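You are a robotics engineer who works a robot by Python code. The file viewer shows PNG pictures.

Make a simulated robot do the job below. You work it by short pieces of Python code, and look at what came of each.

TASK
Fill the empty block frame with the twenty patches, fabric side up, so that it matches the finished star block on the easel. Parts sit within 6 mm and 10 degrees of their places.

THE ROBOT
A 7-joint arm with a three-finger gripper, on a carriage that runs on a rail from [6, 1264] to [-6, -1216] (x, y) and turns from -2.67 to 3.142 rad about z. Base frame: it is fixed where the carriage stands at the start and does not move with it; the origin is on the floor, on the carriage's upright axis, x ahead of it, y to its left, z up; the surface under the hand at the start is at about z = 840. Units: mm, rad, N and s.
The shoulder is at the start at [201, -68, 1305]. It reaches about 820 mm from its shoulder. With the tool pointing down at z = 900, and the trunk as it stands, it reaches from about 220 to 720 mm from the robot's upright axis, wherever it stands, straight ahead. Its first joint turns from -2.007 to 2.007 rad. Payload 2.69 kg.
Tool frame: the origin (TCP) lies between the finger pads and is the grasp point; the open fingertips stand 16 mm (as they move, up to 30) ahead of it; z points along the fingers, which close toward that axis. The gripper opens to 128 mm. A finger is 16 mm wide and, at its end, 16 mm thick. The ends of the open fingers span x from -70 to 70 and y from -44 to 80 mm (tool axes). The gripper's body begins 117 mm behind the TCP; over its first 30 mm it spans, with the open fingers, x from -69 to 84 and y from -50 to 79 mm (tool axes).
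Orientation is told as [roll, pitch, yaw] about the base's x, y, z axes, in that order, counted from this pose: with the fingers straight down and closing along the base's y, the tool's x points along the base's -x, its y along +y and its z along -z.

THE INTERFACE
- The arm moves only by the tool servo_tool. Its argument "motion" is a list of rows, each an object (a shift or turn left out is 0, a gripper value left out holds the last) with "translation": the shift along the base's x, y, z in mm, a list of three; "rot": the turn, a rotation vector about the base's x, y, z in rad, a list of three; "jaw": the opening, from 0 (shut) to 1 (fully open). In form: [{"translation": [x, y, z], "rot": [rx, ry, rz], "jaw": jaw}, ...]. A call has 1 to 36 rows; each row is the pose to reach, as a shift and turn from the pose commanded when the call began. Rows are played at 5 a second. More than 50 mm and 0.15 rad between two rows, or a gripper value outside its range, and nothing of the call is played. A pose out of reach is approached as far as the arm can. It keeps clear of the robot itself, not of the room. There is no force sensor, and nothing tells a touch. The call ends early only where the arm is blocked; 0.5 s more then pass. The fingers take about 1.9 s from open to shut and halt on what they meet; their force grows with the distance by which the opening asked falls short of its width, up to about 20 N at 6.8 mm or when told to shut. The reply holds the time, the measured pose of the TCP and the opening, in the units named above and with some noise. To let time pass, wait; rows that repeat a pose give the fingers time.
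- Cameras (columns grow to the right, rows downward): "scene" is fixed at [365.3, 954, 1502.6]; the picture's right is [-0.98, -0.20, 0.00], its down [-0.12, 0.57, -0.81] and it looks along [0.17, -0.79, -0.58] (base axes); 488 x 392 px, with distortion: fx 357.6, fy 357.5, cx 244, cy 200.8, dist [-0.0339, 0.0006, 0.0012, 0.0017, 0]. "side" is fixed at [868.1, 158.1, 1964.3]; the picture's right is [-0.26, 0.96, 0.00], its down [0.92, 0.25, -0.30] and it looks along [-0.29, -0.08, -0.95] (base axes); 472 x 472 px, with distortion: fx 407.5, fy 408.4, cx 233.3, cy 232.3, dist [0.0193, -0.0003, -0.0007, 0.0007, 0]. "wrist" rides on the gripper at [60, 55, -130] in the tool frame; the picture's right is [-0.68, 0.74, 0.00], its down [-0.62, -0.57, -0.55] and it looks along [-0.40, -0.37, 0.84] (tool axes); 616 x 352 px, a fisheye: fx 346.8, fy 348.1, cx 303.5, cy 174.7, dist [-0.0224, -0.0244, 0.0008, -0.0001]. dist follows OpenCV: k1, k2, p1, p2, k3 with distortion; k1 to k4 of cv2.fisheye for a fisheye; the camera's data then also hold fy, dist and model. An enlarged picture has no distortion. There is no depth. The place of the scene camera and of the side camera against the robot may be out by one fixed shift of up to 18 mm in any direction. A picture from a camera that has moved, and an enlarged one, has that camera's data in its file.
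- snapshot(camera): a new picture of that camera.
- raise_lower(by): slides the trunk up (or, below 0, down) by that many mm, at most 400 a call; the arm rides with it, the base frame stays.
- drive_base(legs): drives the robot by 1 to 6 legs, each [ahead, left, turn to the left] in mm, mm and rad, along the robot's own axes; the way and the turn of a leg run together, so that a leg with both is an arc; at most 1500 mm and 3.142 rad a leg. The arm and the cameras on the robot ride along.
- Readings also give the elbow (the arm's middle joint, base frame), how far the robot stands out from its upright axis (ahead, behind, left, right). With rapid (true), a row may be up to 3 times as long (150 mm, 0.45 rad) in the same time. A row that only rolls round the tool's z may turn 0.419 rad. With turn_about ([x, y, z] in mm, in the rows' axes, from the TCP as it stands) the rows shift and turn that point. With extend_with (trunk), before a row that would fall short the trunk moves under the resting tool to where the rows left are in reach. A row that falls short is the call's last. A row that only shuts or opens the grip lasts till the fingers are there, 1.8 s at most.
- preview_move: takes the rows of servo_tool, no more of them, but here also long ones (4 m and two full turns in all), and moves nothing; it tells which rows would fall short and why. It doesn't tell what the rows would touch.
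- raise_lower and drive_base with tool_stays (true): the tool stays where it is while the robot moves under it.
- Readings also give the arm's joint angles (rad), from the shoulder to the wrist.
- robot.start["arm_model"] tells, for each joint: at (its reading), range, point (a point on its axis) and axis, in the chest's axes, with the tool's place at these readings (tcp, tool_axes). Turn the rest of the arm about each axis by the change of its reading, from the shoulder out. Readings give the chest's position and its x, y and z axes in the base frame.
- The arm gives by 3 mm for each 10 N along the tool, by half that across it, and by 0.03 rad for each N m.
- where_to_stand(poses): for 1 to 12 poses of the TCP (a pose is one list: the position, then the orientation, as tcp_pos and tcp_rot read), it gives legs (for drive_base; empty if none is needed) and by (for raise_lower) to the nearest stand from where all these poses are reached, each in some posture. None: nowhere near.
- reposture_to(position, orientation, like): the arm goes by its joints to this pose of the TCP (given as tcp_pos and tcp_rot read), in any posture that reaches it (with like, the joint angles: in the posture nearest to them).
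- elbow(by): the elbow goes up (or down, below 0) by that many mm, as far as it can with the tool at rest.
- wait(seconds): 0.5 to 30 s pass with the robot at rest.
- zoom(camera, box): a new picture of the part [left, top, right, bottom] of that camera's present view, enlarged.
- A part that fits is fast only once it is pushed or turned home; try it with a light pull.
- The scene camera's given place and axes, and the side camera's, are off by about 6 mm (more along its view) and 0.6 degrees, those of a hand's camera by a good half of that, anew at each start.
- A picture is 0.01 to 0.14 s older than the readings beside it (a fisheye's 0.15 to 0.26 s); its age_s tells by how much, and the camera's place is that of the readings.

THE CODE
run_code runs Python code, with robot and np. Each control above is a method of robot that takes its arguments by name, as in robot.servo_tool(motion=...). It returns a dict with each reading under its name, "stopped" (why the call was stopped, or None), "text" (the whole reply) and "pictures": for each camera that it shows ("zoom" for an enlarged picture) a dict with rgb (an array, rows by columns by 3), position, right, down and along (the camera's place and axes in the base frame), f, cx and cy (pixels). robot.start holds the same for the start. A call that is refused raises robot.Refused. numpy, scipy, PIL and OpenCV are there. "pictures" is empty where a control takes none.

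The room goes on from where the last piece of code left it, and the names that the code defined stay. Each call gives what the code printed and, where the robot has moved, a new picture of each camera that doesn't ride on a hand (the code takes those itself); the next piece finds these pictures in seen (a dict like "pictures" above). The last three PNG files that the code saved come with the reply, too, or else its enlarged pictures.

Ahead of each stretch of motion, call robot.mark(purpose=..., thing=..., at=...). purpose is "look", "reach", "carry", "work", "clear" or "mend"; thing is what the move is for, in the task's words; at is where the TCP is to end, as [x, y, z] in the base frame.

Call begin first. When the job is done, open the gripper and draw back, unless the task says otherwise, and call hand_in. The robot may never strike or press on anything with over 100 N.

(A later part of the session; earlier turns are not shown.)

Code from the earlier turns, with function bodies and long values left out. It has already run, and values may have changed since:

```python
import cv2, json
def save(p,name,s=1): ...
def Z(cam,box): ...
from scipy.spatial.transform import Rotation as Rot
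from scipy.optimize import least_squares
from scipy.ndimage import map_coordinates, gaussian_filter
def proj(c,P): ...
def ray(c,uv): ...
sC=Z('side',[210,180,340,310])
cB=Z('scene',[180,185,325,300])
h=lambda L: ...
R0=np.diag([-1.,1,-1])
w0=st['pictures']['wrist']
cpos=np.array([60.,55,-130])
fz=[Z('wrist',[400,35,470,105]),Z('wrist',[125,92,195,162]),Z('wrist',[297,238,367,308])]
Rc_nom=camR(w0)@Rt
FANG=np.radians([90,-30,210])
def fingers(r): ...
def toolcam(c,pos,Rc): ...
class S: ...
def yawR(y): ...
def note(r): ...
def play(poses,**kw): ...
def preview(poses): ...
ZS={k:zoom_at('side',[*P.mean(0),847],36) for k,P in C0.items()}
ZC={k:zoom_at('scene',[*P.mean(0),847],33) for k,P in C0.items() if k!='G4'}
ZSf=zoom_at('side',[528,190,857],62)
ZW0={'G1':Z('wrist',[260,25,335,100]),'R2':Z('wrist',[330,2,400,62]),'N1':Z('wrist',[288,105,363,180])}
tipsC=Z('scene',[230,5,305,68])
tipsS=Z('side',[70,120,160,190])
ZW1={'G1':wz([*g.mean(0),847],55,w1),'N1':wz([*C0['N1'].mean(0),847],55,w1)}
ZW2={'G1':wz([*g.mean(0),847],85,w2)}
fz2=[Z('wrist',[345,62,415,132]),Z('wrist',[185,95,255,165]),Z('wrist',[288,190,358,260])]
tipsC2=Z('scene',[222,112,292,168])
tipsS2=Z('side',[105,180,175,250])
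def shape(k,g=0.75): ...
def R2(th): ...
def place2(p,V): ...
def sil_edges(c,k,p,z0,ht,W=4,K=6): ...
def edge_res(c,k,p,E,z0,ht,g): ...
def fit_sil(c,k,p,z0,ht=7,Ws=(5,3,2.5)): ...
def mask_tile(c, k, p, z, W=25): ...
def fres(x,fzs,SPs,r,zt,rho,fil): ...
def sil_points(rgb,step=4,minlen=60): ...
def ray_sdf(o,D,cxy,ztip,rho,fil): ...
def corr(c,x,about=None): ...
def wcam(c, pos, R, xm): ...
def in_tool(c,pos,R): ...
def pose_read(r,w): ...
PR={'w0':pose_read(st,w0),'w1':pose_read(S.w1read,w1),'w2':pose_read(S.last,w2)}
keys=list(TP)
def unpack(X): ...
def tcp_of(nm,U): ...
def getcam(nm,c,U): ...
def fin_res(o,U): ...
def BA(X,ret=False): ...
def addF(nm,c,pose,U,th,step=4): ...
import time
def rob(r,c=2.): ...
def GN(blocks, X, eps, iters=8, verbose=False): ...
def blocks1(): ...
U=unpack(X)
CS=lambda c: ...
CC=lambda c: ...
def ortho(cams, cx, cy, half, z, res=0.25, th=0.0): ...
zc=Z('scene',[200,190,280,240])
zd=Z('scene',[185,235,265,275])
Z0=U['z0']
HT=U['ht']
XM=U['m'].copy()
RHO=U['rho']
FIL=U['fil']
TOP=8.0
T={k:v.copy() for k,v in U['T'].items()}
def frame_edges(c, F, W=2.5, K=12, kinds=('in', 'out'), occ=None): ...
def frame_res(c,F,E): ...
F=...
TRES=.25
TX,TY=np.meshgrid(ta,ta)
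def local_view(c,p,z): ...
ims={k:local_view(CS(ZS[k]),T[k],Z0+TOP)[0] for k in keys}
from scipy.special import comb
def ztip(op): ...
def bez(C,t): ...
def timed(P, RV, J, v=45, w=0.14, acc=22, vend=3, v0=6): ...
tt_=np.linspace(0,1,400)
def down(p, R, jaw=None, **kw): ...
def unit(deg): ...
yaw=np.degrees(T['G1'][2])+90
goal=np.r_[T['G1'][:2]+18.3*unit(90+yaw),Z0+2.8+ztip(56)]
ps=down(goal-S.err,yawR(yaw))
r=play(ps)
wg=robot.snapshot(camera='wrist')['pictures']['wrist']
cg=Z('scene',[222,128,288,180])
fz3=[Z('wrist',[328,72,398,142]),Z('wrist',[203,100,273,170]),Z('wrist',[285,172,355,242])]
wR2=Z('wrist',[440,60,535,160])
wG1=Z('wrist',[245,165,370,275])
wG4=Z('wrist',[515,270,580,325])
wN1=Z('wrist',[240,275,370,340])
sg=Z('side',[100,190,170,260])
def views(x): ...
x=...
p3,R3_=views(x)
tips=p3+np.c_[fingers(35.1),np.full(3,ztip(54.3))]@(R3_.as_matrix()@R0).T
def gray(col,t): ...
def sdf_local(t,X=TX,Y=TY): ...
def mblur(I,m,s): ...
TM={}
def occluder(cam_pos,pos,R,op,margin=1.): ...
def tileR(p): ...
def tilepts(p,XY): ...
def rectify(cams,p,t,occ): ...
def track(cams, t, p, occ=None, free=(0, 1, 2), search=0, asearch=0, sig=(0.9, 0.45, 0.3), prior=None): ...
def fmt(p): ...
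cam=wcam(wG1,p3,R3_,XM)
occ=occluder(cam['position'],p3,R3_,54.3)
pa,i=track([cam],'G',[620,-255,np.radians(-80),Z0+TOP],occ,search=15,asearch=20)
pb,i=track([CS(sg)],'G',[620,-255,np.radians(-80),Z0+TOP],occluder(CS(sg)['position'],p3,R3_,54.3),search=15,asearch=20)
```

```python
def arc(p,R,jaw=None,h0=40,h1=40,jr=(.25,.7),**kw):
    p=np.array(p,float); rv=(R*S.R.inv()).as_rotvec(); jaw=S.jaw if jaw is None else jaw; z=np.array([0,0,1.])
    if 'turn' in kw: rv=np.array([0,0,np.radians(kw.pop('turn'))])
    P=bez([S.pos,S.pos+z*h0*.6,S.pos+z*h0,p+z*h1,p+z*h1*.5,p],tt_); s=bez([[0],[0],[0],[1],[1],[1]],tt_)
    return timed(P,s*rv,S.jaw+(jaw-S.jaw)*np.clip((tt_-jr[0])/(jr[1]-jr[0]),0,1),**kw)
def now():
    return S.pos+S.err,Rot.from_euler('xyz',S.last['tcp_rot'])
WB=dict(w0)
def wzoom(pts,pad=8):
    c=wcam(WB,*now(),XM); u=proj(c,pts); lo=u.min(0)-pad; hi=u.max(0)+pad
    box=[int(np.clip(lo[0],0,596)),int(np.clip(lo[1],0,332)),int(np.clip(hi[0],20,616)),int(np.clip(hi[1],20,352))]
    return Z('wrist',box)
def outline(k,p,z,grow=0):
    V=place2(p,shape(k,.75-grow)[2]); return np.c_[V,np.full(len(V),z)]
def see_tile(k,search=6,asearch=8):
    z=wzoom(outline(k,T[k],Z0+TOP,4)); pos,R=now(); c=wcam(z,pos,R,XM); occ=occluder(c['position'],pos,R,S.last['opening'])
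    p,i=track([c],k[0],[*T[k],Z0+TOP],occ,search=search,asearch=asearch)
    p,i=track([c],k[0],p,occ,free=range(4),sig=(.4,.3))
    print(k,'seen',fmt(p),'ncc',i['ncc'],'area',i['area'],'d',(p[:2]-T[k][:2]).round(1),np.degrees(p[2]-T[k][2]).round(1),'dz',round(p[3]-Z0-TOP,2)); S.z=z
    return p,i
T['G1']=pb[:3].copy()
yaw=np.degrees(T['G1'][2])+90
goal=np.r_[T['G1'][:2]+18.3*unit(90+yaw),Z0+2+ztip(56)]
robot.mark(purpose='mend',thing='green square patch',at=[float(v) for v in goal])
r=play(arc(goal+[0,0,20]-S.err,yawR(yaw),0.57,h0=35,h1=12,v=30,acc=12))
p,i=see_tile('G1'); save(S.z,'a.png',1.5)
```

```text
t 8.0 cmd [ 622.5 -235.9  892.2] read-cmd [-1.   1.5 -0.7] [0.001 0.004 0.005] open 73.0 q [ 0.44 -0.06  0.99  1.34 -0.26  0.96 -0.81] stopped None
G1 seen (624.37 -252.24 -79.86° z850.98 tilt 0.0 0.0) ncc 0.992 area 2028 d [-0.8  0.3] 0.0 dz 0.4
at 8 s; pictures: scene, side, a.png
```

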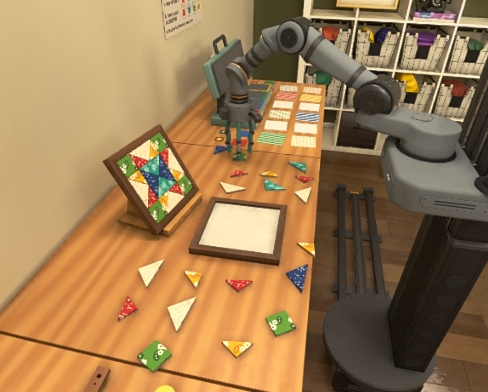

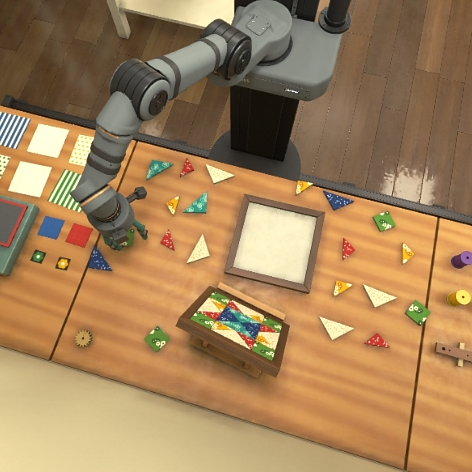

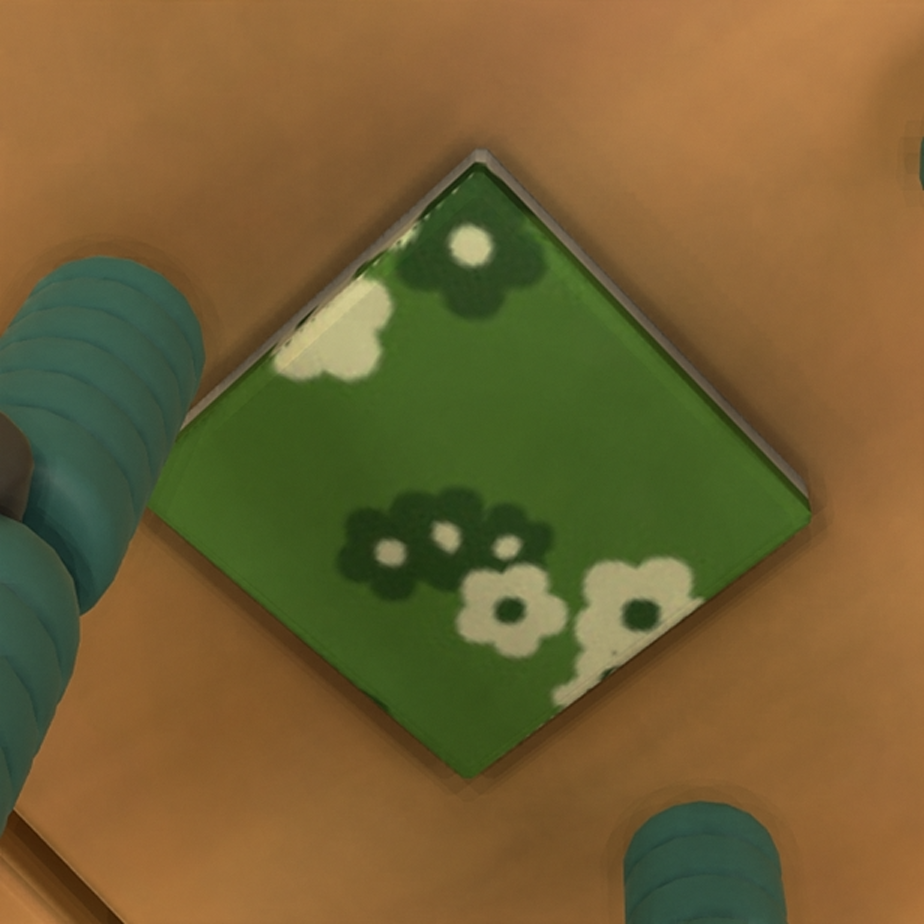

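```python
def absorb(k,p):
    # the patch is where the map has it: put the difference into the arm's offset
    S.err=S.err-np.r_[p[:2]-T[k][:2],p[3]-Z0-TOP]; T[k][2]=p[2]
absorb('G1',p)
yaw=np.degrees(T['G1'][2])+90
goal=np.r_[T['G1'][:2]+18.3*unit(90+yaw),Z0+2+ztip(56)]
robot.mark(purpose='reach',thing='green square patch',at=[float(v) for v in goal])
r=play(down(goal-S.err,yawR(yaw)))
p,i=see_tile('G1'); save(S.z,'a.png',1.2)
cg0=Z('scene',[205,128,271,180]); save(cg0,'b.png',2)
if np.linalg.norm(p[:2]-T['G1'][:2])<2.5 and abs(p[3]-Z0-TOP)<1.2:
    r=play([(S.pos,S.R,54.5/128)])
    p,i=see_tile('G1'); save(S.z,'c.png',1.2)
```

```text
t 8.8 cmd [ 621.7 -235.6  872.6] read-cmd [-0.9 -0.3 -0.3] [0.001 0.004 0.004] open 73.0 q [ 0.44 -0.06  1.03  1.34 -0.24  0.91 -0.8 ] stopped None
G1 seen (624.97 -252.50 -79.89° z848.02 tilt 0.0 0.0) ncc 0.993 area 2031 d [-0.2  0. ] -0.0 dz -2.56
at 9 s; pictures: scene, side, a.png, b.png
```

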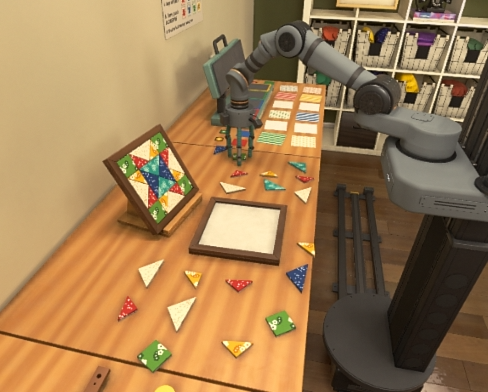

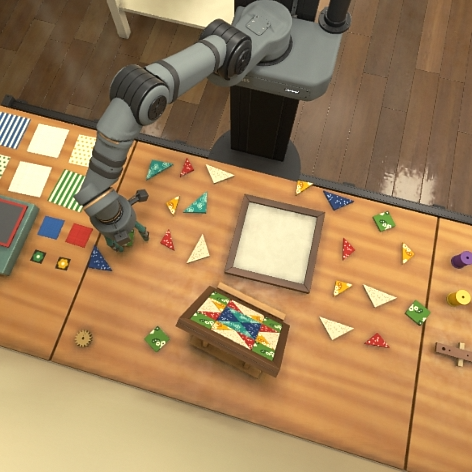

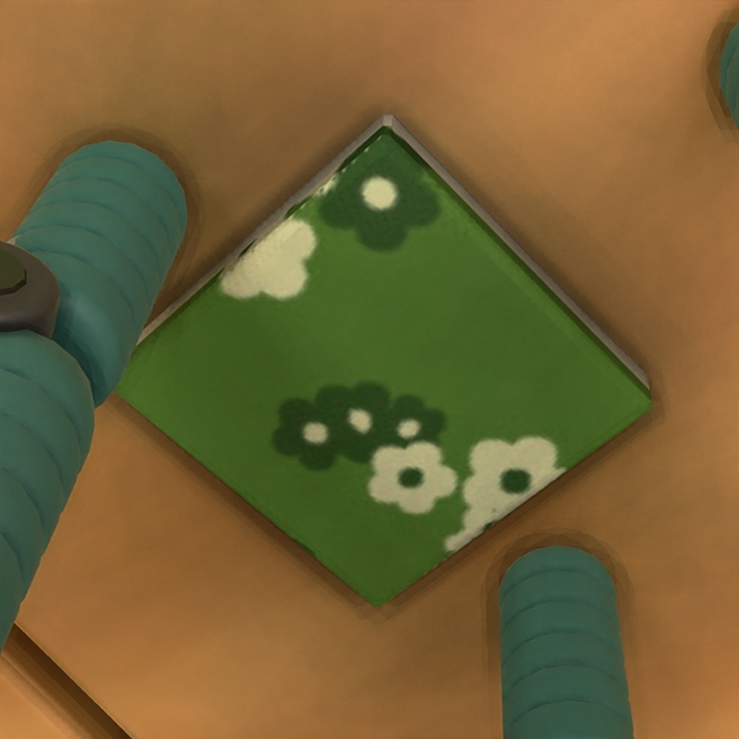

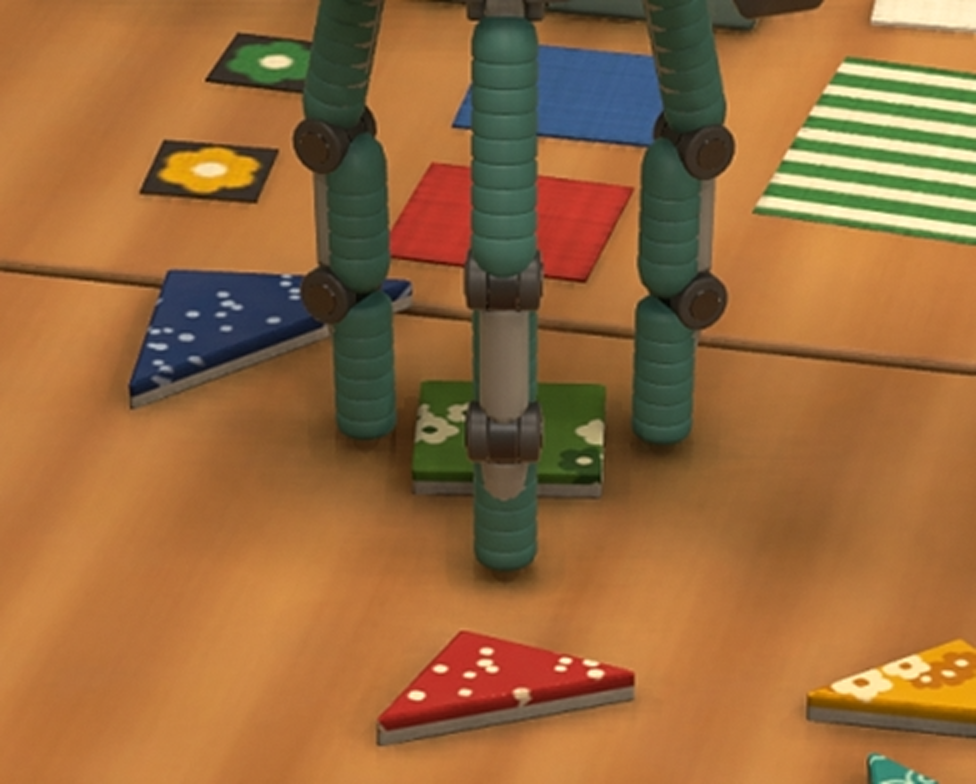

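```python
for n in range(3):
    rr=robot.snapshot(camera='wrist'); print({k:v for k,v in rr.items() if k not in('pictures',)}, rr['pictures']['wrist']['position'], rr['pictures']['wrist']['age_s'])
    p,i=see_tile('G1'); time.sleep(.3)
def scene_tips(c,pos,R,op,prior=(1,1,3)):
    x=np.zeros(3); pts=sil_points(c['rgb'],2); cam=CC(c); r=op/2+8; zt=ztip(op)
    for th in (3,1):
        ct=in_tool(cam,pos+x,R); FF=[]
        for j in range(3):
            s,zz=ray_sdf(ct['position'],ray(ct,pts),fingers(r)[j],zt,RHO,FIL); FF.append(pts[(abs(s)<th)&(zz>8)])
        def f(x):
            ct=in_tool(cam,pos+x,R)
            return np.r_[rob(np.concatenate([ray_sdf(ct['position'],ray(ct,p),fingers(r)[j],zt,RHO,FIL)[0]/.4 for j,p in enumerate(FF) if len(p)])),x/np.array(prior)]
        x=least_squares(f,x).x
    return x,[len(p) for p in FF]
cg0=Z('scene',[205,128,271,180]); print(scene_tips(cg0,*now(),73,prior=(.1,.1,3)))
```

```text
{'stopped': None, 'text': 'taken', 'taken': ''} [ 551.8 -192.7 1000.9] 0.219
G1 seen (624.97 -252.50 -79.89° z848.02 tilt 0.0 0.0) ncc 0.993 area 2031 d [-0.2  0. ] -0.0 dz -2.56
{'stopped': None, 'text': 'taken', 'taken': ''} [ 551.8 -192.7 1000.9] 0.219
G1 seen (624.97 -252.50 -79.89° z848.02 tilt 0.0 0.0) ncc 0.993 area 2031 d [-0.2  0. ] -0.0 dz -2.56
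{'stopped': None, 'text': 'taken', 'taken': ''} [ 551.8 -192.7 1000.9] 0.219
G1 seen (624.97 -252.50 -79.89° z848.01 tilt 0.0 0.0) ncc 0.993 area 2031 d [-0.2  0. ] -0.0 dz -2.57
(array([-0.81 , -0.166, -2.308]), [14, 12, 10])
at 9 s; pictures: 130_zoom.png, 132_zoom.png, 133_zoom.png
```

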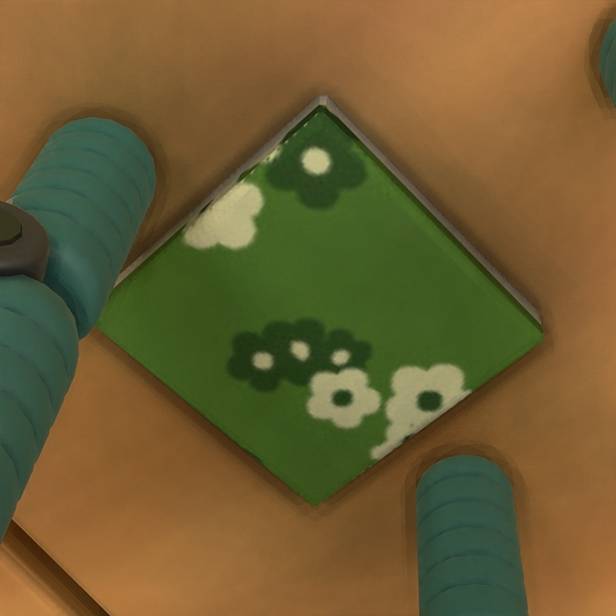

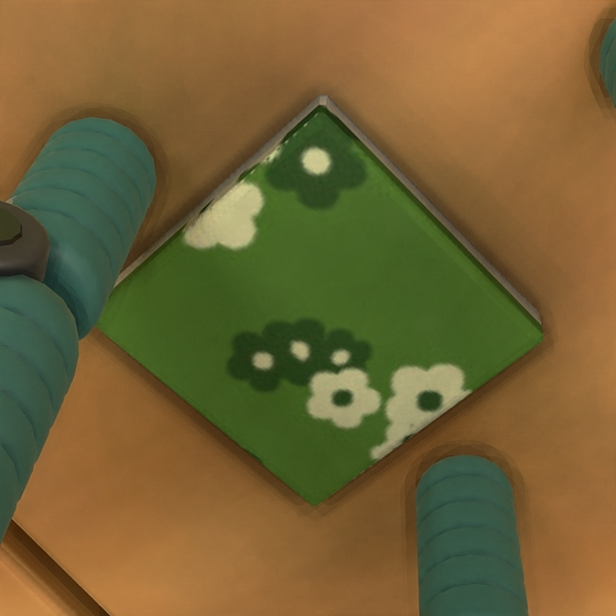

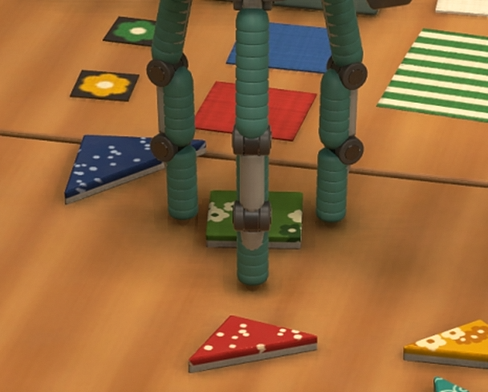

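```python
r=robot.wait(seconds=0.5); note(r)
w4=robot.snapshot(camera='wrist')['pictures']['wrist']
p,i=see_tile('G1'); zG=S.z
cg4=Z('scene',[205,128,271,180]); sg4=Z('side',[95,200,165,270]); print(scene_tips(cg4,*now(),73,prior=(.1,.1,3)))
T_old=U['T']['G1'].copy()
ZW4={'G1b':zG}
for k in('N1','G4','C2','R2'):
    u=proj(wcam(WB,*now(),XM),outline(k,T[k],Z0+TOP)); print(k,u.round(0).tolist())
    if u[:,1].max()>20 and u[:,1].min()<340 and u[:,0].min()<600: ZW4[k]=wzoom(outline(k,T[k],Z0+TOP,5))
fz4=[Z('wrist',[345,62,415,132]),Z('wrist',[185,95,255,165]),Z('wrist',[288,190,358,260])]
save(w4,'a.png',2)
```

```text
t 9.3 cmd [ 621.7 -235.6  872.6] read-cmd [-0.9 -0.3  0.1] [0.002 0.002 0.004] open 73.0 q [ 0.44 -0.06  1.03  1.34 -0.24  0.9  -0.8 ] stopped None
G1 seen (625.53 -252.01 -79.88° z850.37 tilt 0.0 0.0) ncc 0.993 area 2037 d [0.3 0.5] -0.0 dz -0.21
(array([-0.833, -0.171, -2.043]), [14, 13, 10])
N1 [[224.0, 261.0], [290.0, 308.0], [366.0, 271.0]]
G4 [[553.0, 285.0], [583.0, 276.0], [603.0, 242.0], [574.0, 250.0]]
C2 [[584.0, 50.0], [613.0, -26.0], [549.0, -103.0]]
R2 [[426.0, -45.0], [449.0, 50.0], [525.0, 34.0]]
at 9 s; pictures: scene, side, a.png
```

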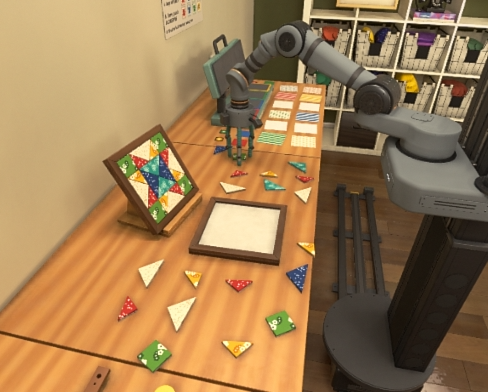

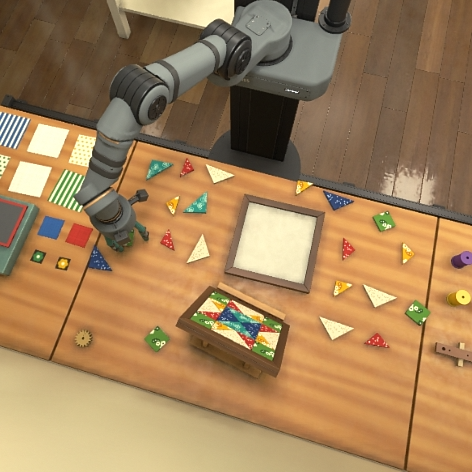

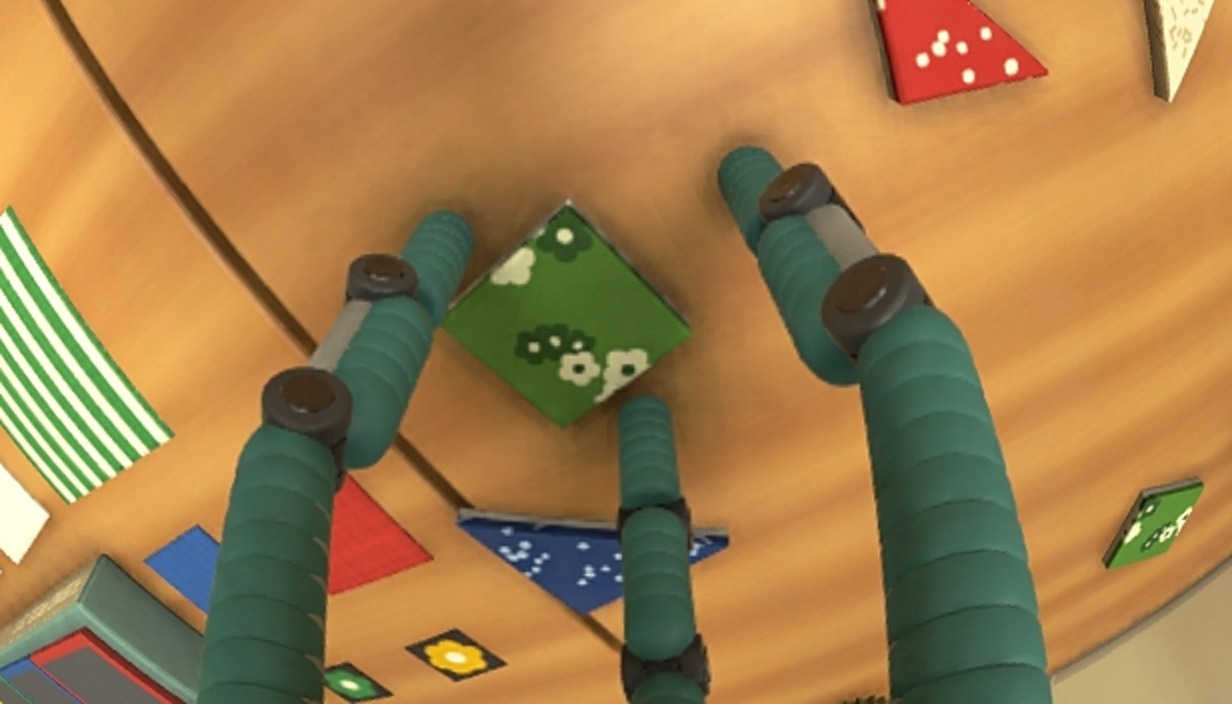

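```python
PR['w4']=pose_read(r,w4); PR['w2s']=PR['w2']; PR['w1s']=PR['w1']
class Prm:
    def __init__(s): s.x=[]; s.e=[]; s.i={}
    def add(s,n,v,e): v=np.atleast_1d(v).astype(float); s.i[n]=np.arange(len(s.x),len(s.x)+len(v)); s.x+=list(v); s.e+=list(np.broadcast_to(e,v.shape))
Q=Prm(); e6=[.02]*3+[6e-5]*3
for n in('side','scene','m'): Q.add(n,U[n],e6)
for n in('w0','w1s','w2','w2s','w3','w4'): Q.add(n,np.zeros(6),e6)
for n,v in dict(z0=Z0,ht=HT,g=.75,rho=RHO,fil=FIL,zt73=28.4,r73=44.5,zt128=16,r128=72,zt54=29.6,r54=35.1).items(): Q.add(n,v,.02)
for k in keys: Q.add(k,U['T'][k],[.02,.02,4e-4])
Q.add('G1b',T['G1'],[.02,.02,4e-4])
V=lambda X,n:(X[Q.i[n]] if len(Q.i[n])>1 else X[Q.i[n][0]])
def tcpX(X,n): v=V(X,n); return PR[n][0]+v[:3],Rot.from_rotvec(v[3:])*PR[n][1]
def camX(X,n,c): return corr(c,V(X,n)) if n in('side','scene') else wcam(c,*tcpX(X,n),V(X,'m'))
def ids(*ns): return np.unique(np.concatenate([Q.i[n] for n in ns]))
tile_obs=[('side',c,k) for k,c in ZS.items()]+[('scene',c,k) for k,c in ZC.items()]+[('w0',c,k) for k,c in ZW0.items()]+[('w1s',c,k) for k,c in ZW1.items()]+[('w2s',c,k) for k,c in ZW2.items()]+[('w3',c,k) for c,k in ((wR2,'R2'),(wG4,'G4'),(wN1,'N1'))]+[('w4',c,k) for k,c in ZW4.items()]+[('scene',cg4,'G1b'),('side',sg,'G1b'),('scene',cg4,'R2'),('scene',cg4,'N1'),('scene',cg,'R2'),('scene',cg,'Y1')]
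fin_obs=[('w0',f,'w0','128',8) for f in fz]+[('w4',f,'w4','73',6) for f in fz4]+[('w2s',f,'w2s','73',6) for f in fz2]+[('scene',tipsC2,'w2','73',2),('side',tipsS2,'w2','73',2),('side',tipsS,'w0','128',2),('scene',tipsC,'w0','128',2),('scene',cg4,'w4','73',2),('side',sg4,'w4','73',2),('scene',cg,'w3','54',2),('side',sg,'w3','54',2)]
def sil_points(rgb,step=4,minlen=60,thr=28):
    f=gaussian_filter(rgb.astype(float),(0.7,0.7,0))
    m=(f[...,1]>f[...,0]+6)&(f[...,2]>.68*f[...,1])
    m=cv2.morphologyEx(m.astype(np.uint8),cv2.MORPH_OPEN,np.ones((5,5),np.uint8))
    cs,_=cv2.findContours(m,cv2.RETR_EXTERNAL,cv2.CHAIN_APPROX_NONE); out=[]
    ss=np.arange(-4,5.01,.25)
    for c in cs:
        c=c[:,0].astype(float)
        if len(c)<minlen: continue
        t=np.roll(c,-5,0)-np.roll(c,5,0); t/=np.linalg.norm(t,axis=1)[:,None]+1e-9; n=np.c_[-t[:,1],t[:,0]]
        c=c[::step]; n=n[::step]; k=(c.min(1)>7)&(c[:,0]<rgb.shape[1]-8)&(c[:,1]<rgb.shape[0]-8); c=c[k]; n=n[k]
        if not len(c): continue
        q=c[:,None]+ss[None,:,None]*n[:,None]
        pr=np.stack([map_coordinates(f[...,k],[q[...,1],q[...,0]],order=1) for k in range(3)],2)
        for qq,p in zip(q,pr):
            dcol=p[-4:].mean(0)-p[:4].mean(0)
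            if dcol[0]<thr: continue
            e=(p-p[:4].mean(0))@dcol/(dcol@dcol); i=np.argmax(e>.5)
            if i<1: continue
            a=(.5-e[i-1])/(e[i]-e[i-1]); out.append(qq[i-1]*(1-a)+qq[i]*a)
    return np.array(out).reshape(-1,2)
def finX(X,n,c,pose,op,j,pts):
    ct=in_tool(camX(X,n,c),*tcpX(X,pose)); zt=V(X,'zt'+op); s,zz=ray_sdf(ct['position'],ray(ct,pts),fingers(V(X,'r'+op))[j],zt,V(X,'rho'),V(X,'fil')); return s,zz-zt
def build(X,th):
    B=[]; L=[]
    for n,c,k in tile_obs:
        E=sil_edges(camX(X,n,c),k,V(X,k),V(X,'z0'),V(X,'ht'),4 if n=='scene' else 3)
        if len(E)<3: continue
        s={'side':.3,'scene':.4,'w0':.3}.get(n,.2)
        B.append((lambda X,n=n,c=c,k=k,E=E,s=s:edge_res(camX(X,n,c),k,V(X,k),E,V(X,'z0'),V(X,'ht'),V(X,'g'))/s,ids(n,k,'z0','ht','g',*(['m'] if n[0]=='w' else [])),2)); L.append((n,k,s))
    for n,c,pose,op,stp in fin_obs:
        pts=sil_points(c['rgb'],stp)
        for j in range(3):
            s,zz=finX(X,n,c,pose,op,j,pts); kk=(abs(s)<(.7 if n[0]=='w' else th))&(zz>-22)
            if kk.sum()<6: continue
            s=.2 if n[0]=='w' else .5
            B.append((lambda X,a=(n,c,pose,op,j,pts[kk]),s=s:finX(X,*a)[0]/s,ids(n,pose,'zt'+op,'r'+op,'rho','fil',*(['m'] if n[0]=='w' else [])),2)); L.append((n,pose+'f%d'%j,s))
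    a=[.6]*3+[.0015]*3; b=[1.5,1.5,4]+[.003]*3
    for n,s in dict(side=[15]*3+[.01]*3,scene=[15]*3+[.01]*3,m=[3]*3+[.006]*3,w0=a,w2=a,w3=a,w4=a,w1s=b,w2s=b).items(): B.append((lambda X,n=n,s=s:V(X,n)/np.array(s),Q.i[n],0))
    for n,(v,s) in dict(zt128=(16,.3),r128=(72,.05),r73=(44.5,.05),r54=(35.1,.1),zt54=(29.6,.4)).items(): B.append((lambda X,n=n,v=v,s=s:[(V(X,n)-v)/s],Q.i[n],0))
    return B,L
X2=np.array(Q.x)
for th in (3,1.2):
    B,L=build(X2,th); X2,sd=GN(B,X2,np.array(Q.e),4,True)
for n in Q.i:
    if n not in keys: print(n,X2[Q.i[n]].round(4),'±',sd[Q.i[n]].round(2))
print('; '.join('%s %s %d %.2f'%(n,k,len(b[0](X2)),np.median(abs(b[0](X2)))*s) for b,(n,k,s) in zip(B,L) if n[0]=='w' or 'f' in k))
p4,R4=tcpX(X2,'w4'); print(p4,p4-S.pos,'tips over table',p4[2]-V(X2,'zt73')-V(X2,'z0'))
```

```text
0 1976.2 1.899
1 1117.7 0.545
2 985.5 0.239
3 958.4 0.136
0 915.8 0.189
1 900.0 0.038
2 897.1 0.022
3 895.5 0.017
side [  2.075 -19.133  -0.546  -0.001   0.002   0.001] ± [0.61 0.75 0.87 0.   0.   0.  ]
scene [  2.734 -19.503   2.367  -0.006   0.009  -0.002] ± [1.04 0.91 0.66 0.   0.   0.  ]
m [ 3.068  0.249 -2.019 -0.004  0.002 -0.004] ± [0.11 0.13 0.36 0.   0.   0.  ]
w0 [-0.331 -0.286 -1.064 -0.004 -0.001 -0.002] ± [0.3  0.34 0.38 0.   0.   0.  ]
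w1s [-0.232 -0.199 -1.51  -0.002 -0.004 -0.   ] ± [0.53 0.65 0.68 0.   0.   0.  ]
w2 [ 0.628  0.609  0.243  0.    -0.     0.001] ± [0.29 0.31 0.33 0.   0.   0.  ]
w2s [0.181 0.925 0.39  0.003 0.002 0.002] ± [0.3  0.32 0.33 0.   0.   0.  ]
w3 [-0.422 -0.372  0.342  0.     0.003 -0.001] ± [0.29 0.3  0.32 0.   0.   0.  ]
w4 [ 0.112  0.005  0.518  0.001 -0.001  0.002] ± [0.3  0.31 0.32 0.   0.   0.  ]
z0 [842.135] ± [0.44]
ht [7.148] ± [0.04]
g [0.752] ± [0.02]
rho [7.873] ± [0.01]
fil [2.68] ± [0.33]
zt73 [28.313] ± [0.26]
r73 [44.555] ± [0.03]
zt128 [15.909] ± [0.25]
r128 [71.958] ± [0.04]
zt54 [29.808] ± [0.27]
r54 [35.285] ± [0.06]
G1b [ 624.252 -252.459   -1.392] ± [0.3  0.31 0.  ]
w0 G1 24 0.13; w0 R2 18 0.21; w0 N1 16 0.22; w1s G1 24 0.04; w1s N1 18 0.13; w2s G1 19 0.04; w2s C2 13 0.07; w2s N1 15 0.17; w2s G4 12 0.05; w2s R2 12 0.10; w3 R2 18 0.06; w3 G4 24 0.11; w3 N1 11 0.09; w4 G1b 23 0.11; w4 N1 12 0.06; w4 G4 24 0.11; w4 C2 6 0.03; w4 R2 18 0.46; w0 w0f0 72 0.09; w0 w0f1 63 0.07; w0 w0f2 72 0.03; w4 w4f0 29 0.06; w4 w4f1 15 0.23; w4 w4f2 54 0.04; w2s w2sf0 73 0.08; w2s w2sf1 58 0.06; w2s w2sf2 88 0.03; scene w2f0 22 0.11; scene w2f1 48 0.07; scene w2f2 48 0.07; side w2f0 32 0.12; side w2f2 18 0.14; side w0f0 45 0.06; side w0f2 47 0.14; scene w0f2 56 0.09; scene w4f0 33 0.11; scene w4f1 38 0.15; scene w4f2 35 0.12; side w4f0 11 0.34; side w4f2 16 0.24; scene w3f0 40 0.09; scene w3f1 41 0.12; scene w3f2 22 0.12; side w3f0 16 0.10; side w3f2 18 0.05
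[ 620.526 -235.32   873.405] [-1.199  0.246  0.793] tips over table 2.956352079558883
at 9 s; pictures: none, as the robot has not moved
```

```python
U['side']=V(X2,'side'); U['scene']=V(X2,'scene'); XM=V(X2,'m').copy(); Z0=V(X2,'z0'); HT=V(X2,'ht'); RHO=V(X2,'rho'); FIL=V(X2,'fil'); TOP=7.9
T={k:V(X2,k).copy() for k in keys}
ims={k:local_view(CS(ZS[k]),T[k],Z0+TOP)[0] for k in keys}
for t in 'GCRYTN': TM[t]=np.mean([gray(ims[k],t) for k in keys if k[0]==t],0).astype(np.float32)
for k in keys:
    p,i=track([CS(ZS[k])],k[0],[*T[k],Z0+TOP],sig=(.5,.4)); print(k,(p[:2]-T[k][:2]).round(2),np.degrees(p[2]-T[k][2]).round(2),end=' | '); T[k]=p[:3]
ims={k:local_view(CS(ZS[k]),T[k],Z0+TOP)[0] for k in keys}
for t in 'GCRYTN': TM[t]=np.mean([gray(ims[k],t) for k in keys if k[0]==t],0).astype(np.float32)
T['G1']=V(X2,'G1b').copy()
fc=[CS(ZSf),CS(sC),CC(cB),CC(zc),CC(zd)]
for W in (4,3):
    EE=[frame_edges(c,F,W) for c in fc]
    sol=least_squares(lambda F:np.concatenate([frame_res(c,F,E) for c,E in zip(fc,EE) if len(E)]),F,loss='cauchy',f_scale=.3); F=sol.x
print(); print(F,np.degrees(F[2]),np.median(abs(sol.fun)))
S.err=p4-S.pos
p,i=see_tile('G1')
r=play([(S.pos,S.R,54.5/128)])
p,i=see_tile('G1'); save(S.z,'a.png',1.4)
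```

```text
T1 [ 0.61 -0.04] -0.04 | R1 [0.33 0.13] -0.07 | C1 [0.09 0.13] -0.01 | Y1 [-0.04 -0.34] 0.12 | T2 [0.6  0.07] 0.07 | G1 [0.17 0.11] -0.05 | R2 [ 0.37 -0.01] 0.03 | C2 [ 0.39 -0.  ] -0.03 | N1 [0.11 0.27] -0.04 | Y2 [0.47 0.31] -0.09 | N2 [ 0.04 -0.24] 0.03 | G2 [ 0.13 -0.19] -0.05 | R3 [ 0.04 -0.17] -0.01 | Y3 [ 0.42 -0.1 ] -0.01 | Y4 [ 0.01 -0.47] -0.14 | C3 [-0.14  0.29] 0.05 | G3 [ 0.33 -0.02] -0.19 | C4 [ 0.03 -0.05] -0.02 | R4 [ 0.14 -0.01] 0.03 | G4 [ 0.1  -0.11] 0.28 | 
[527.008 167.51    0.025 100.095 119.63  862.947 855.757] 1.4446902635722005 0.08458021358235612
G1 seen (624.05 -252.66 -79.92° z849.75 tilt 0.0 0.0) ncc 0.992 area 2037 d [-0.2 -0.2] -0.2 dz -0.28
t 10.5 cmd [ 621.7 -235.6  872.6] read-cmd [-0.9 -0.3  0.2] [ 0.002  0.003 -0.003] open 58.2 q [ 0.44 -0.06  1.03  1.34 -0.24  0.9  -0.79] stopped None
G1 seen (623.13 -252.48 -79.64° z849.34 tilt 0.0 0.0) ncc 0.988 area 1864 d [-1.1 -0. ] 0.1 dz -0.69
at 11 s; pictures: scene, side, a.png
```

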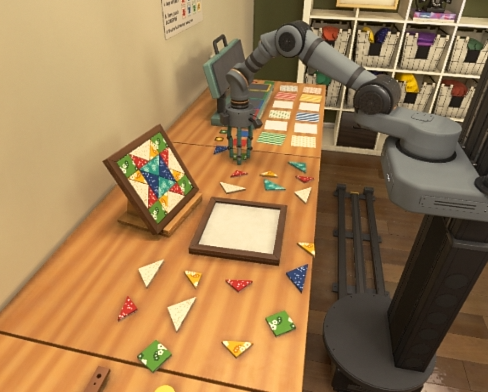

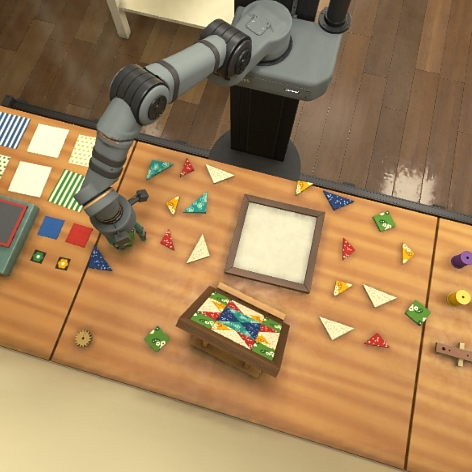

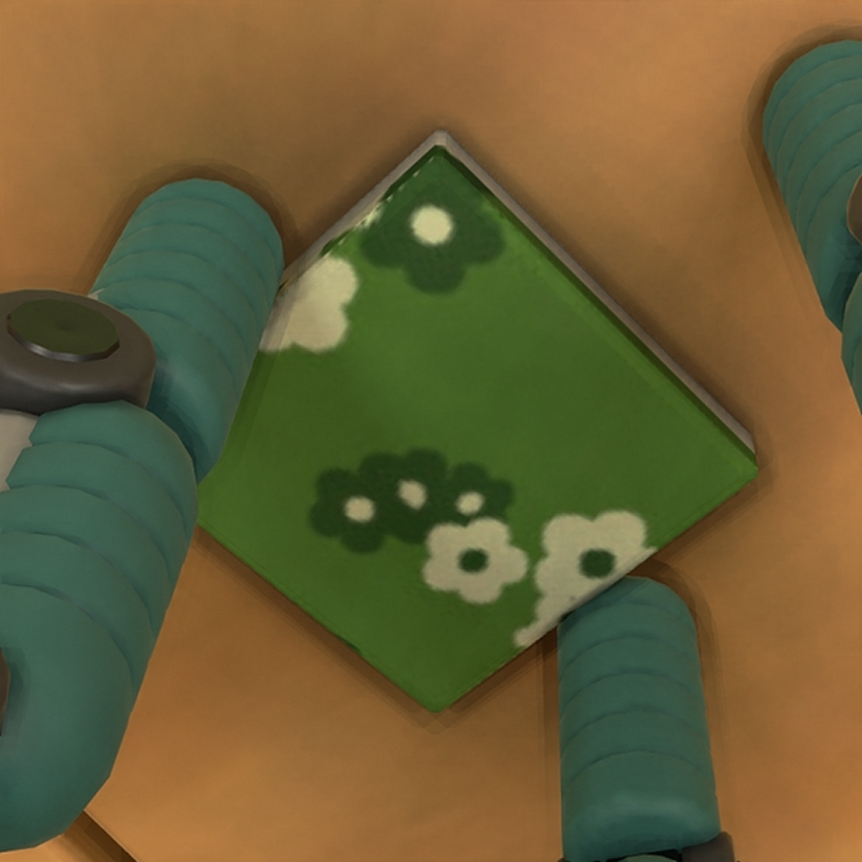

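```python
def tail(ps,d=.5):
    p,R,j=ps[-1]; q=ps[-2][0] if len(ps)>1 else S.pos; u=(q-p)/(np.linalg.norm(q-p)+1e-9)
    return ps[:-1]+[(p+u*min(d,np.linalg.norm(q-p)*.3),R,j),(p,R,j),(p,R,j)]
q=2**-.5
def slot_tri(a,b,apex):  # easel coordinates (u right, v up) -> frame-local pose
    f=lambda p:np.array([p[1],-p[0]],float); m=(f(a)+f(b))/2; d=f(apex)-m; return np.r_[m,np.arctan2(d[1],d[0])]
SL={'G_TL':np.array([75,75,0.]),'G_TR':np.array([75,-75,0.]),'G_BL':np.array([-75,75,0.]),'G_BR':np.array([-75,-75,0.]),
'C_top':slot_tri((-50,100),(50,100),(0,50)),'C_right':slot_tri((100,50),(100,-50),(50,0)),'C_bottom':slot_tri((-50,-100),(50,-100),(0,-50)),'C_left':slot_tri((-100,50),(-100,-50),(-50,0)),
'R_top':slot_tri((-50,100),(0,50),(-50,50)),'R_right':slot_tri((100,50),(50,0),(50,50)),'R_bottom':slot_tri((50,-100),(0,-50),(50,-50)),'R_left':slot_tri((-100,-50),(-50,0),(-50,-50)),
'Y_top':slot_tri((50,100),(0,50),(50,50)),'Y_right':slot_tri((100,-50),(50,0),(50,-50)),'Y_bottom':slot_tri((-50,-100),(0,-50),(-50,-50)),'Y_left':slot_tri((-100,50),(-50,0),(-50,50)),
'T_top':slot_tri((-50,50),(50,50),(0,0)),'T_bottom':slot_tri((-50,-50),(50,-50),(0,0)),'N_left':slot_tri((-50,50),(-50,-50),(0,0)),'N_right':slot_tri((50,50),(50,-50),(0,0))}
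def f2w(l): return np.r_[F[:2]+R2(F[2])@l[:2],l[2]+F[2]]
def wrap(a): return (a+np.pi)%(2*np.pi)-np.pi
def w2f(p): return np.r_[R2(-F[2])@(p[:2]-F[:2]),wrap(p[2]-F[2])]
def grip_of(p):
    # the held patch against the commanded hand: offset and turn
    pos=S.pos+S.err; S.grip=(S.R.inv().apply(np.array([p[0],p[1],p[3]])-pos),S.R.inv()*Rot.from_matrix(tileR(p)))
def hand_for(w,ztop,level=False):
    # commanded hand pose that puts the held patch at w=(x,y,theta), its top at ztop
    cur=S.R*S.grip[1]; ex=cur.apply([1,0,0]); d=wrap(w[2]-np.arctan2(ex[1],ex[0])); R=Rot.from_euler('z',d)*S.R
    if level: R=Rot.from_euler('z',w[2])*S.grip[1].inv()
    return np.array([w[0],w[1],ztop])-R.apply(S.grip[0])-S.err,R
def held_pose():
    c=S.pos+S.err+S.R.apply(S.grip[0]); M=(S.R*S.grip[1]).as_matrix(); n=M[:,2]
    return np.array([c[0],c[1],np.arctan2(M[1,0],M[0,0]),c[2],-n[1],n[0]])
PL={}   # placed patches: slot -> pose in the base frame
grip_of(p); print(S.grip[0])
S.k='G1'; S.slot='G_TR'
w=f2w(SL[S.slot]+[-1.5,1.5,0]); hp,hR=hand_for(w,F[5]+TOP+6)
ps=tail(arc(hp,hR,h0=55,h1=45)); print(len(ps),preview(ps))
robot.mark(purpose='carry',thing='green square patch',at=[float(v) for v in hp+S.err-[0,0,7.5]])
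r=play(ps)
BOX=[[x,y,x+216,y+186] for y in (0,166) for x in (0,200,400)]
def allzoom(): return [Z('wrist',b) for b in BOX]
zs=allzoom(); zh=wzoom(outline(S.k,held_pose()[:3],held_pose()[3],4))
save(robot.snapshot(camera='wrist')['pictures']['wrist'],'a.png',2)
cams=[wcam(z,*now(),XM) for z in zs]
save(ortho(cams,F[0],F[1],130,F[5],.3,F[2]),'b.png')
```

```text
[ -0.459 -17.354 -24.063]
15 every row is in reach
t 13.6 cmd [586.2  95.7 900.1] read-cmd [ 0.4  0.6 -0.4] [ 0.002  0.003 -0.   ] open 58.2 q [ 0.17 -0.48  0.8   1.74 -0.18  0.7  -1.46] stopped None
at 14 s; pictures: scene, side, a.png, b.png
```

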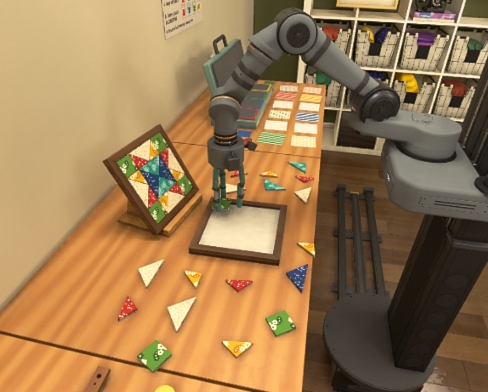

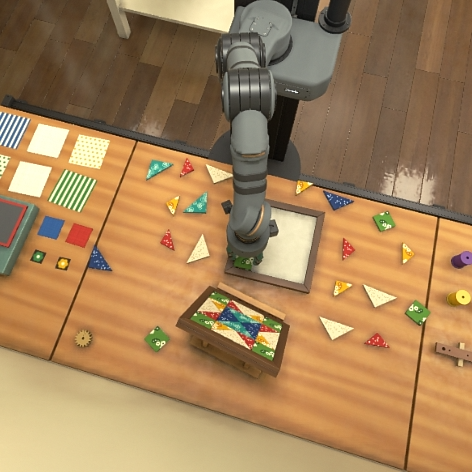

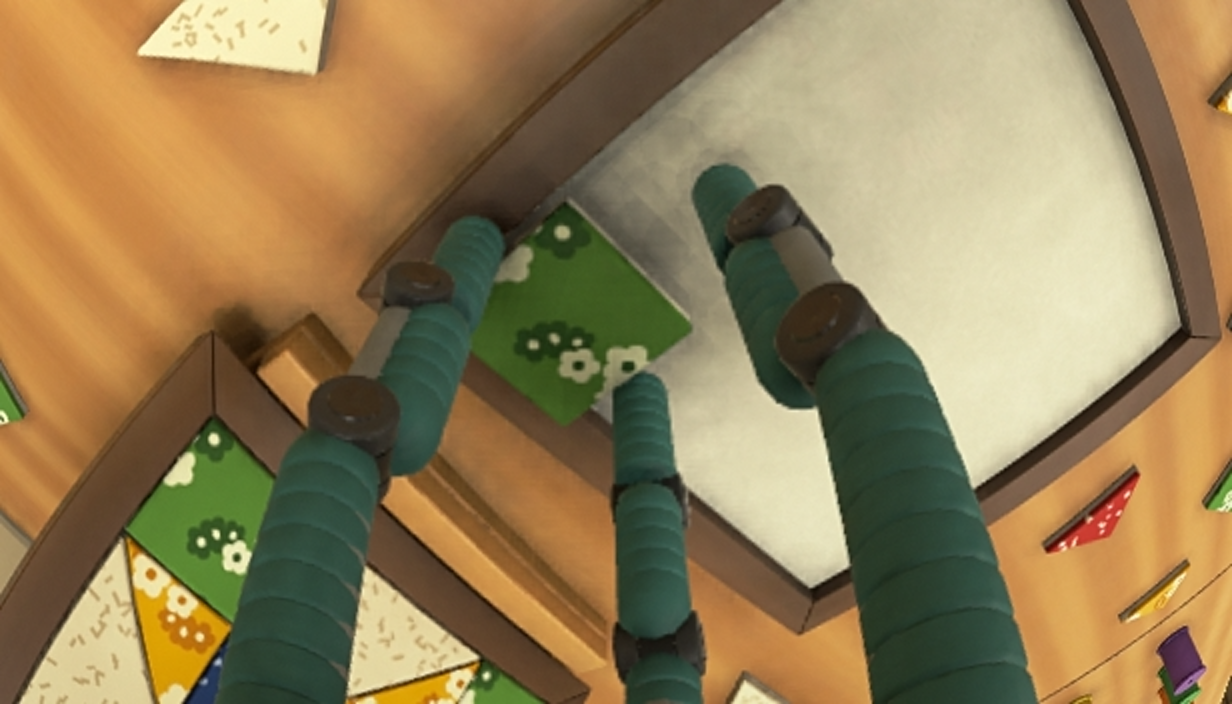

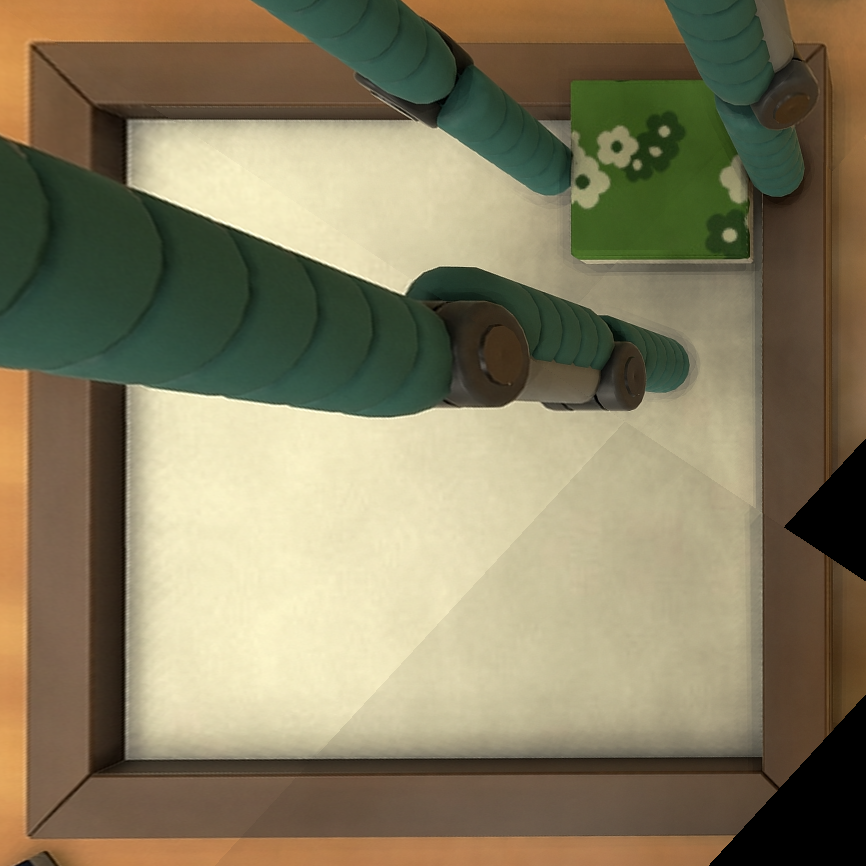

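```python
def held_occ(cam_pos,k,p,grow=2.5):
    N,d,_=shape(k); Rp=tileR(p)
    def occ(P):
        out=np.zeros(len(P),bool); D=P-cam_pos
        for dz in (0,-8):
            c0=np.array([p[0],p[1],p[3]+dz]); kk=((c0-cam_pos)@Rp[:,2])/(D@Rp[:,2]); L=((cam_pos+D*kk[:,None]-c0)@Rp)[:,:2]
            out|=((L@N.T-d).max(1)<grow)&(kk<1.0)
        return out
    return occ
def occ_all(pos,R,held=None):
    cp=wcam(WB,pos,R,XM)['position']; f=occluder(cp,pos,R,S.last['opening'],1.5)
    if held is None: return f
    g=held_occ(cp,S.k,held); return lambda P:f(P)|g(P)
def pose_x(pos,R,x): return pos+x[:3],Rot.from_rotvec(x[3:6])*R
pos,R=now(); x=np.zeros(6); F2=F.copy()
for W in (4,2.5):
    oc=occ_all(*pose_x(pos,R,x),held_pose()); EE=[frame_edges(wcam(z,*pose_x(pos,R,x),XM),F,W,occ=oc) for z in zs]
    f=lambda x:np.r_[rob(np.concatenate([frame_res(wcam(z,*pose_x(pos,R,x),XM),F,E) for z,E in zip(zs,EE) if len(E)])/.2),x/[2,2,2,.003,.003,.01]]
    sol=least_squares(f,x,x_scale=[1,1,1,.005,.005,.005]); x=sol.x; print(x.round(4),[len(E) for E in EE],np.std(sol.fun))
def show_res(F,x):
    rr=np.concatenate([frame_res(wcam(z,*pose_x(pos,R,x),XM),F,E) for z,E in zip(zs,EE) if len(E)]); E=np.vstack(EE)
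    print({(int(a),int(b)):(round(float(np.median(rr[m])),2),round(float(np.std(rr[m])),2),int(m.sum())) for a,b in sorted(set(map(tuple,E[:,:2]))) for m in [(E[:,0]==a)&(E[:,1]==b)]})
show_res(F,x)
Fy=lambda y:np.r_[F[:3],F[3]+y[0],F[4]+y[1],F[5],F[6]+y[2]]
g=lambda v:np.r_[rob(np.concatenate([frame_res(wcam(z,*pose_x(pos,R,v[:6]),XM),Fy(v[6:]),E) for z,E in zip(zs,EE) if len(E)])/.2),v/[2,2,2,.003,.003,.01,.1,.3,1]]
v=least_squares(g,np.r_[x,0,0,0],x_scale=[1,1,1,.005,.005,.005,1,1,1]).x; print(v.round(4)); show_res(Fy(v[6:]),v[:6])
c=wcam(zh,*pose_x(pos,R,x),XM); oc=occ_all(*pose_x(pos,R,x))
for fr in (range(4),range(6)):
    p,i=track([c],'G',held_pose(),oc,free=fr,search=4,asearch=4); print(fmt(p),i['ncc'],w2f(p),p[3]-F[5])
print(fmt(held_pose()))
save(zh,'a.png',1.5)
zc1=Z('wrist',[385,262,445,322]); save(zc1,'b.png',1.2)
```

```text
[ 1.709 -1.303  1.305 -0.007 -0.003 -0.001] [0, 4, 37, 0, 5, 17] 0.47515946151796634
[ 1.701 -1.304  1.32  -0.007 -0.003 -0.001] [0, 4, 37, 0, 6, 17] 0.5227743139591016
{(0, 1): (-0.01, 0.0, 2), (0, 2): (-0.06, 0.08, 4), (1, 1): (-0.07, 0.06, 12), (1, 2): (0.11, 0.05, 11), (2, 1): (0.04, 0.02, 15), (2, 2): (-0.06, 0.03, 12), (3, 0): (0.02, 0.08, 8)}
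[ 1.639 -1.312  0.809 -0.006 -0.003 -0.001  0.036 -0.338 -0.395]
{(0, 1): (-0.06, 0.01, 2), (0, 2): (-0.04, 0.02, 4), (1, 1): (0.03, 0.05, 12), (1, 2): (0.02, 0.05, 11), (2, 1): (-0.0, 0.02, 15), (2, 2): (-0.01, 0.02, 12), (3, 0): (0.03, 0.05, 8)}
(604.09 94.54 1.65° z878.31 tilt -0.0 0.0) 0.991 [ 75.213 -74.89    0.004] 15.364685313432801
(604.04 94.50 1.61° z878.41 tilt -0.2 -0.1) 0.991 [ 75.17  -74.925   0.003] 15.467849444341937
(602.34 95.89 1.44° z876.85 tilt -0.0 0.0)
at 14 s; pictures: a.png, b.png
```

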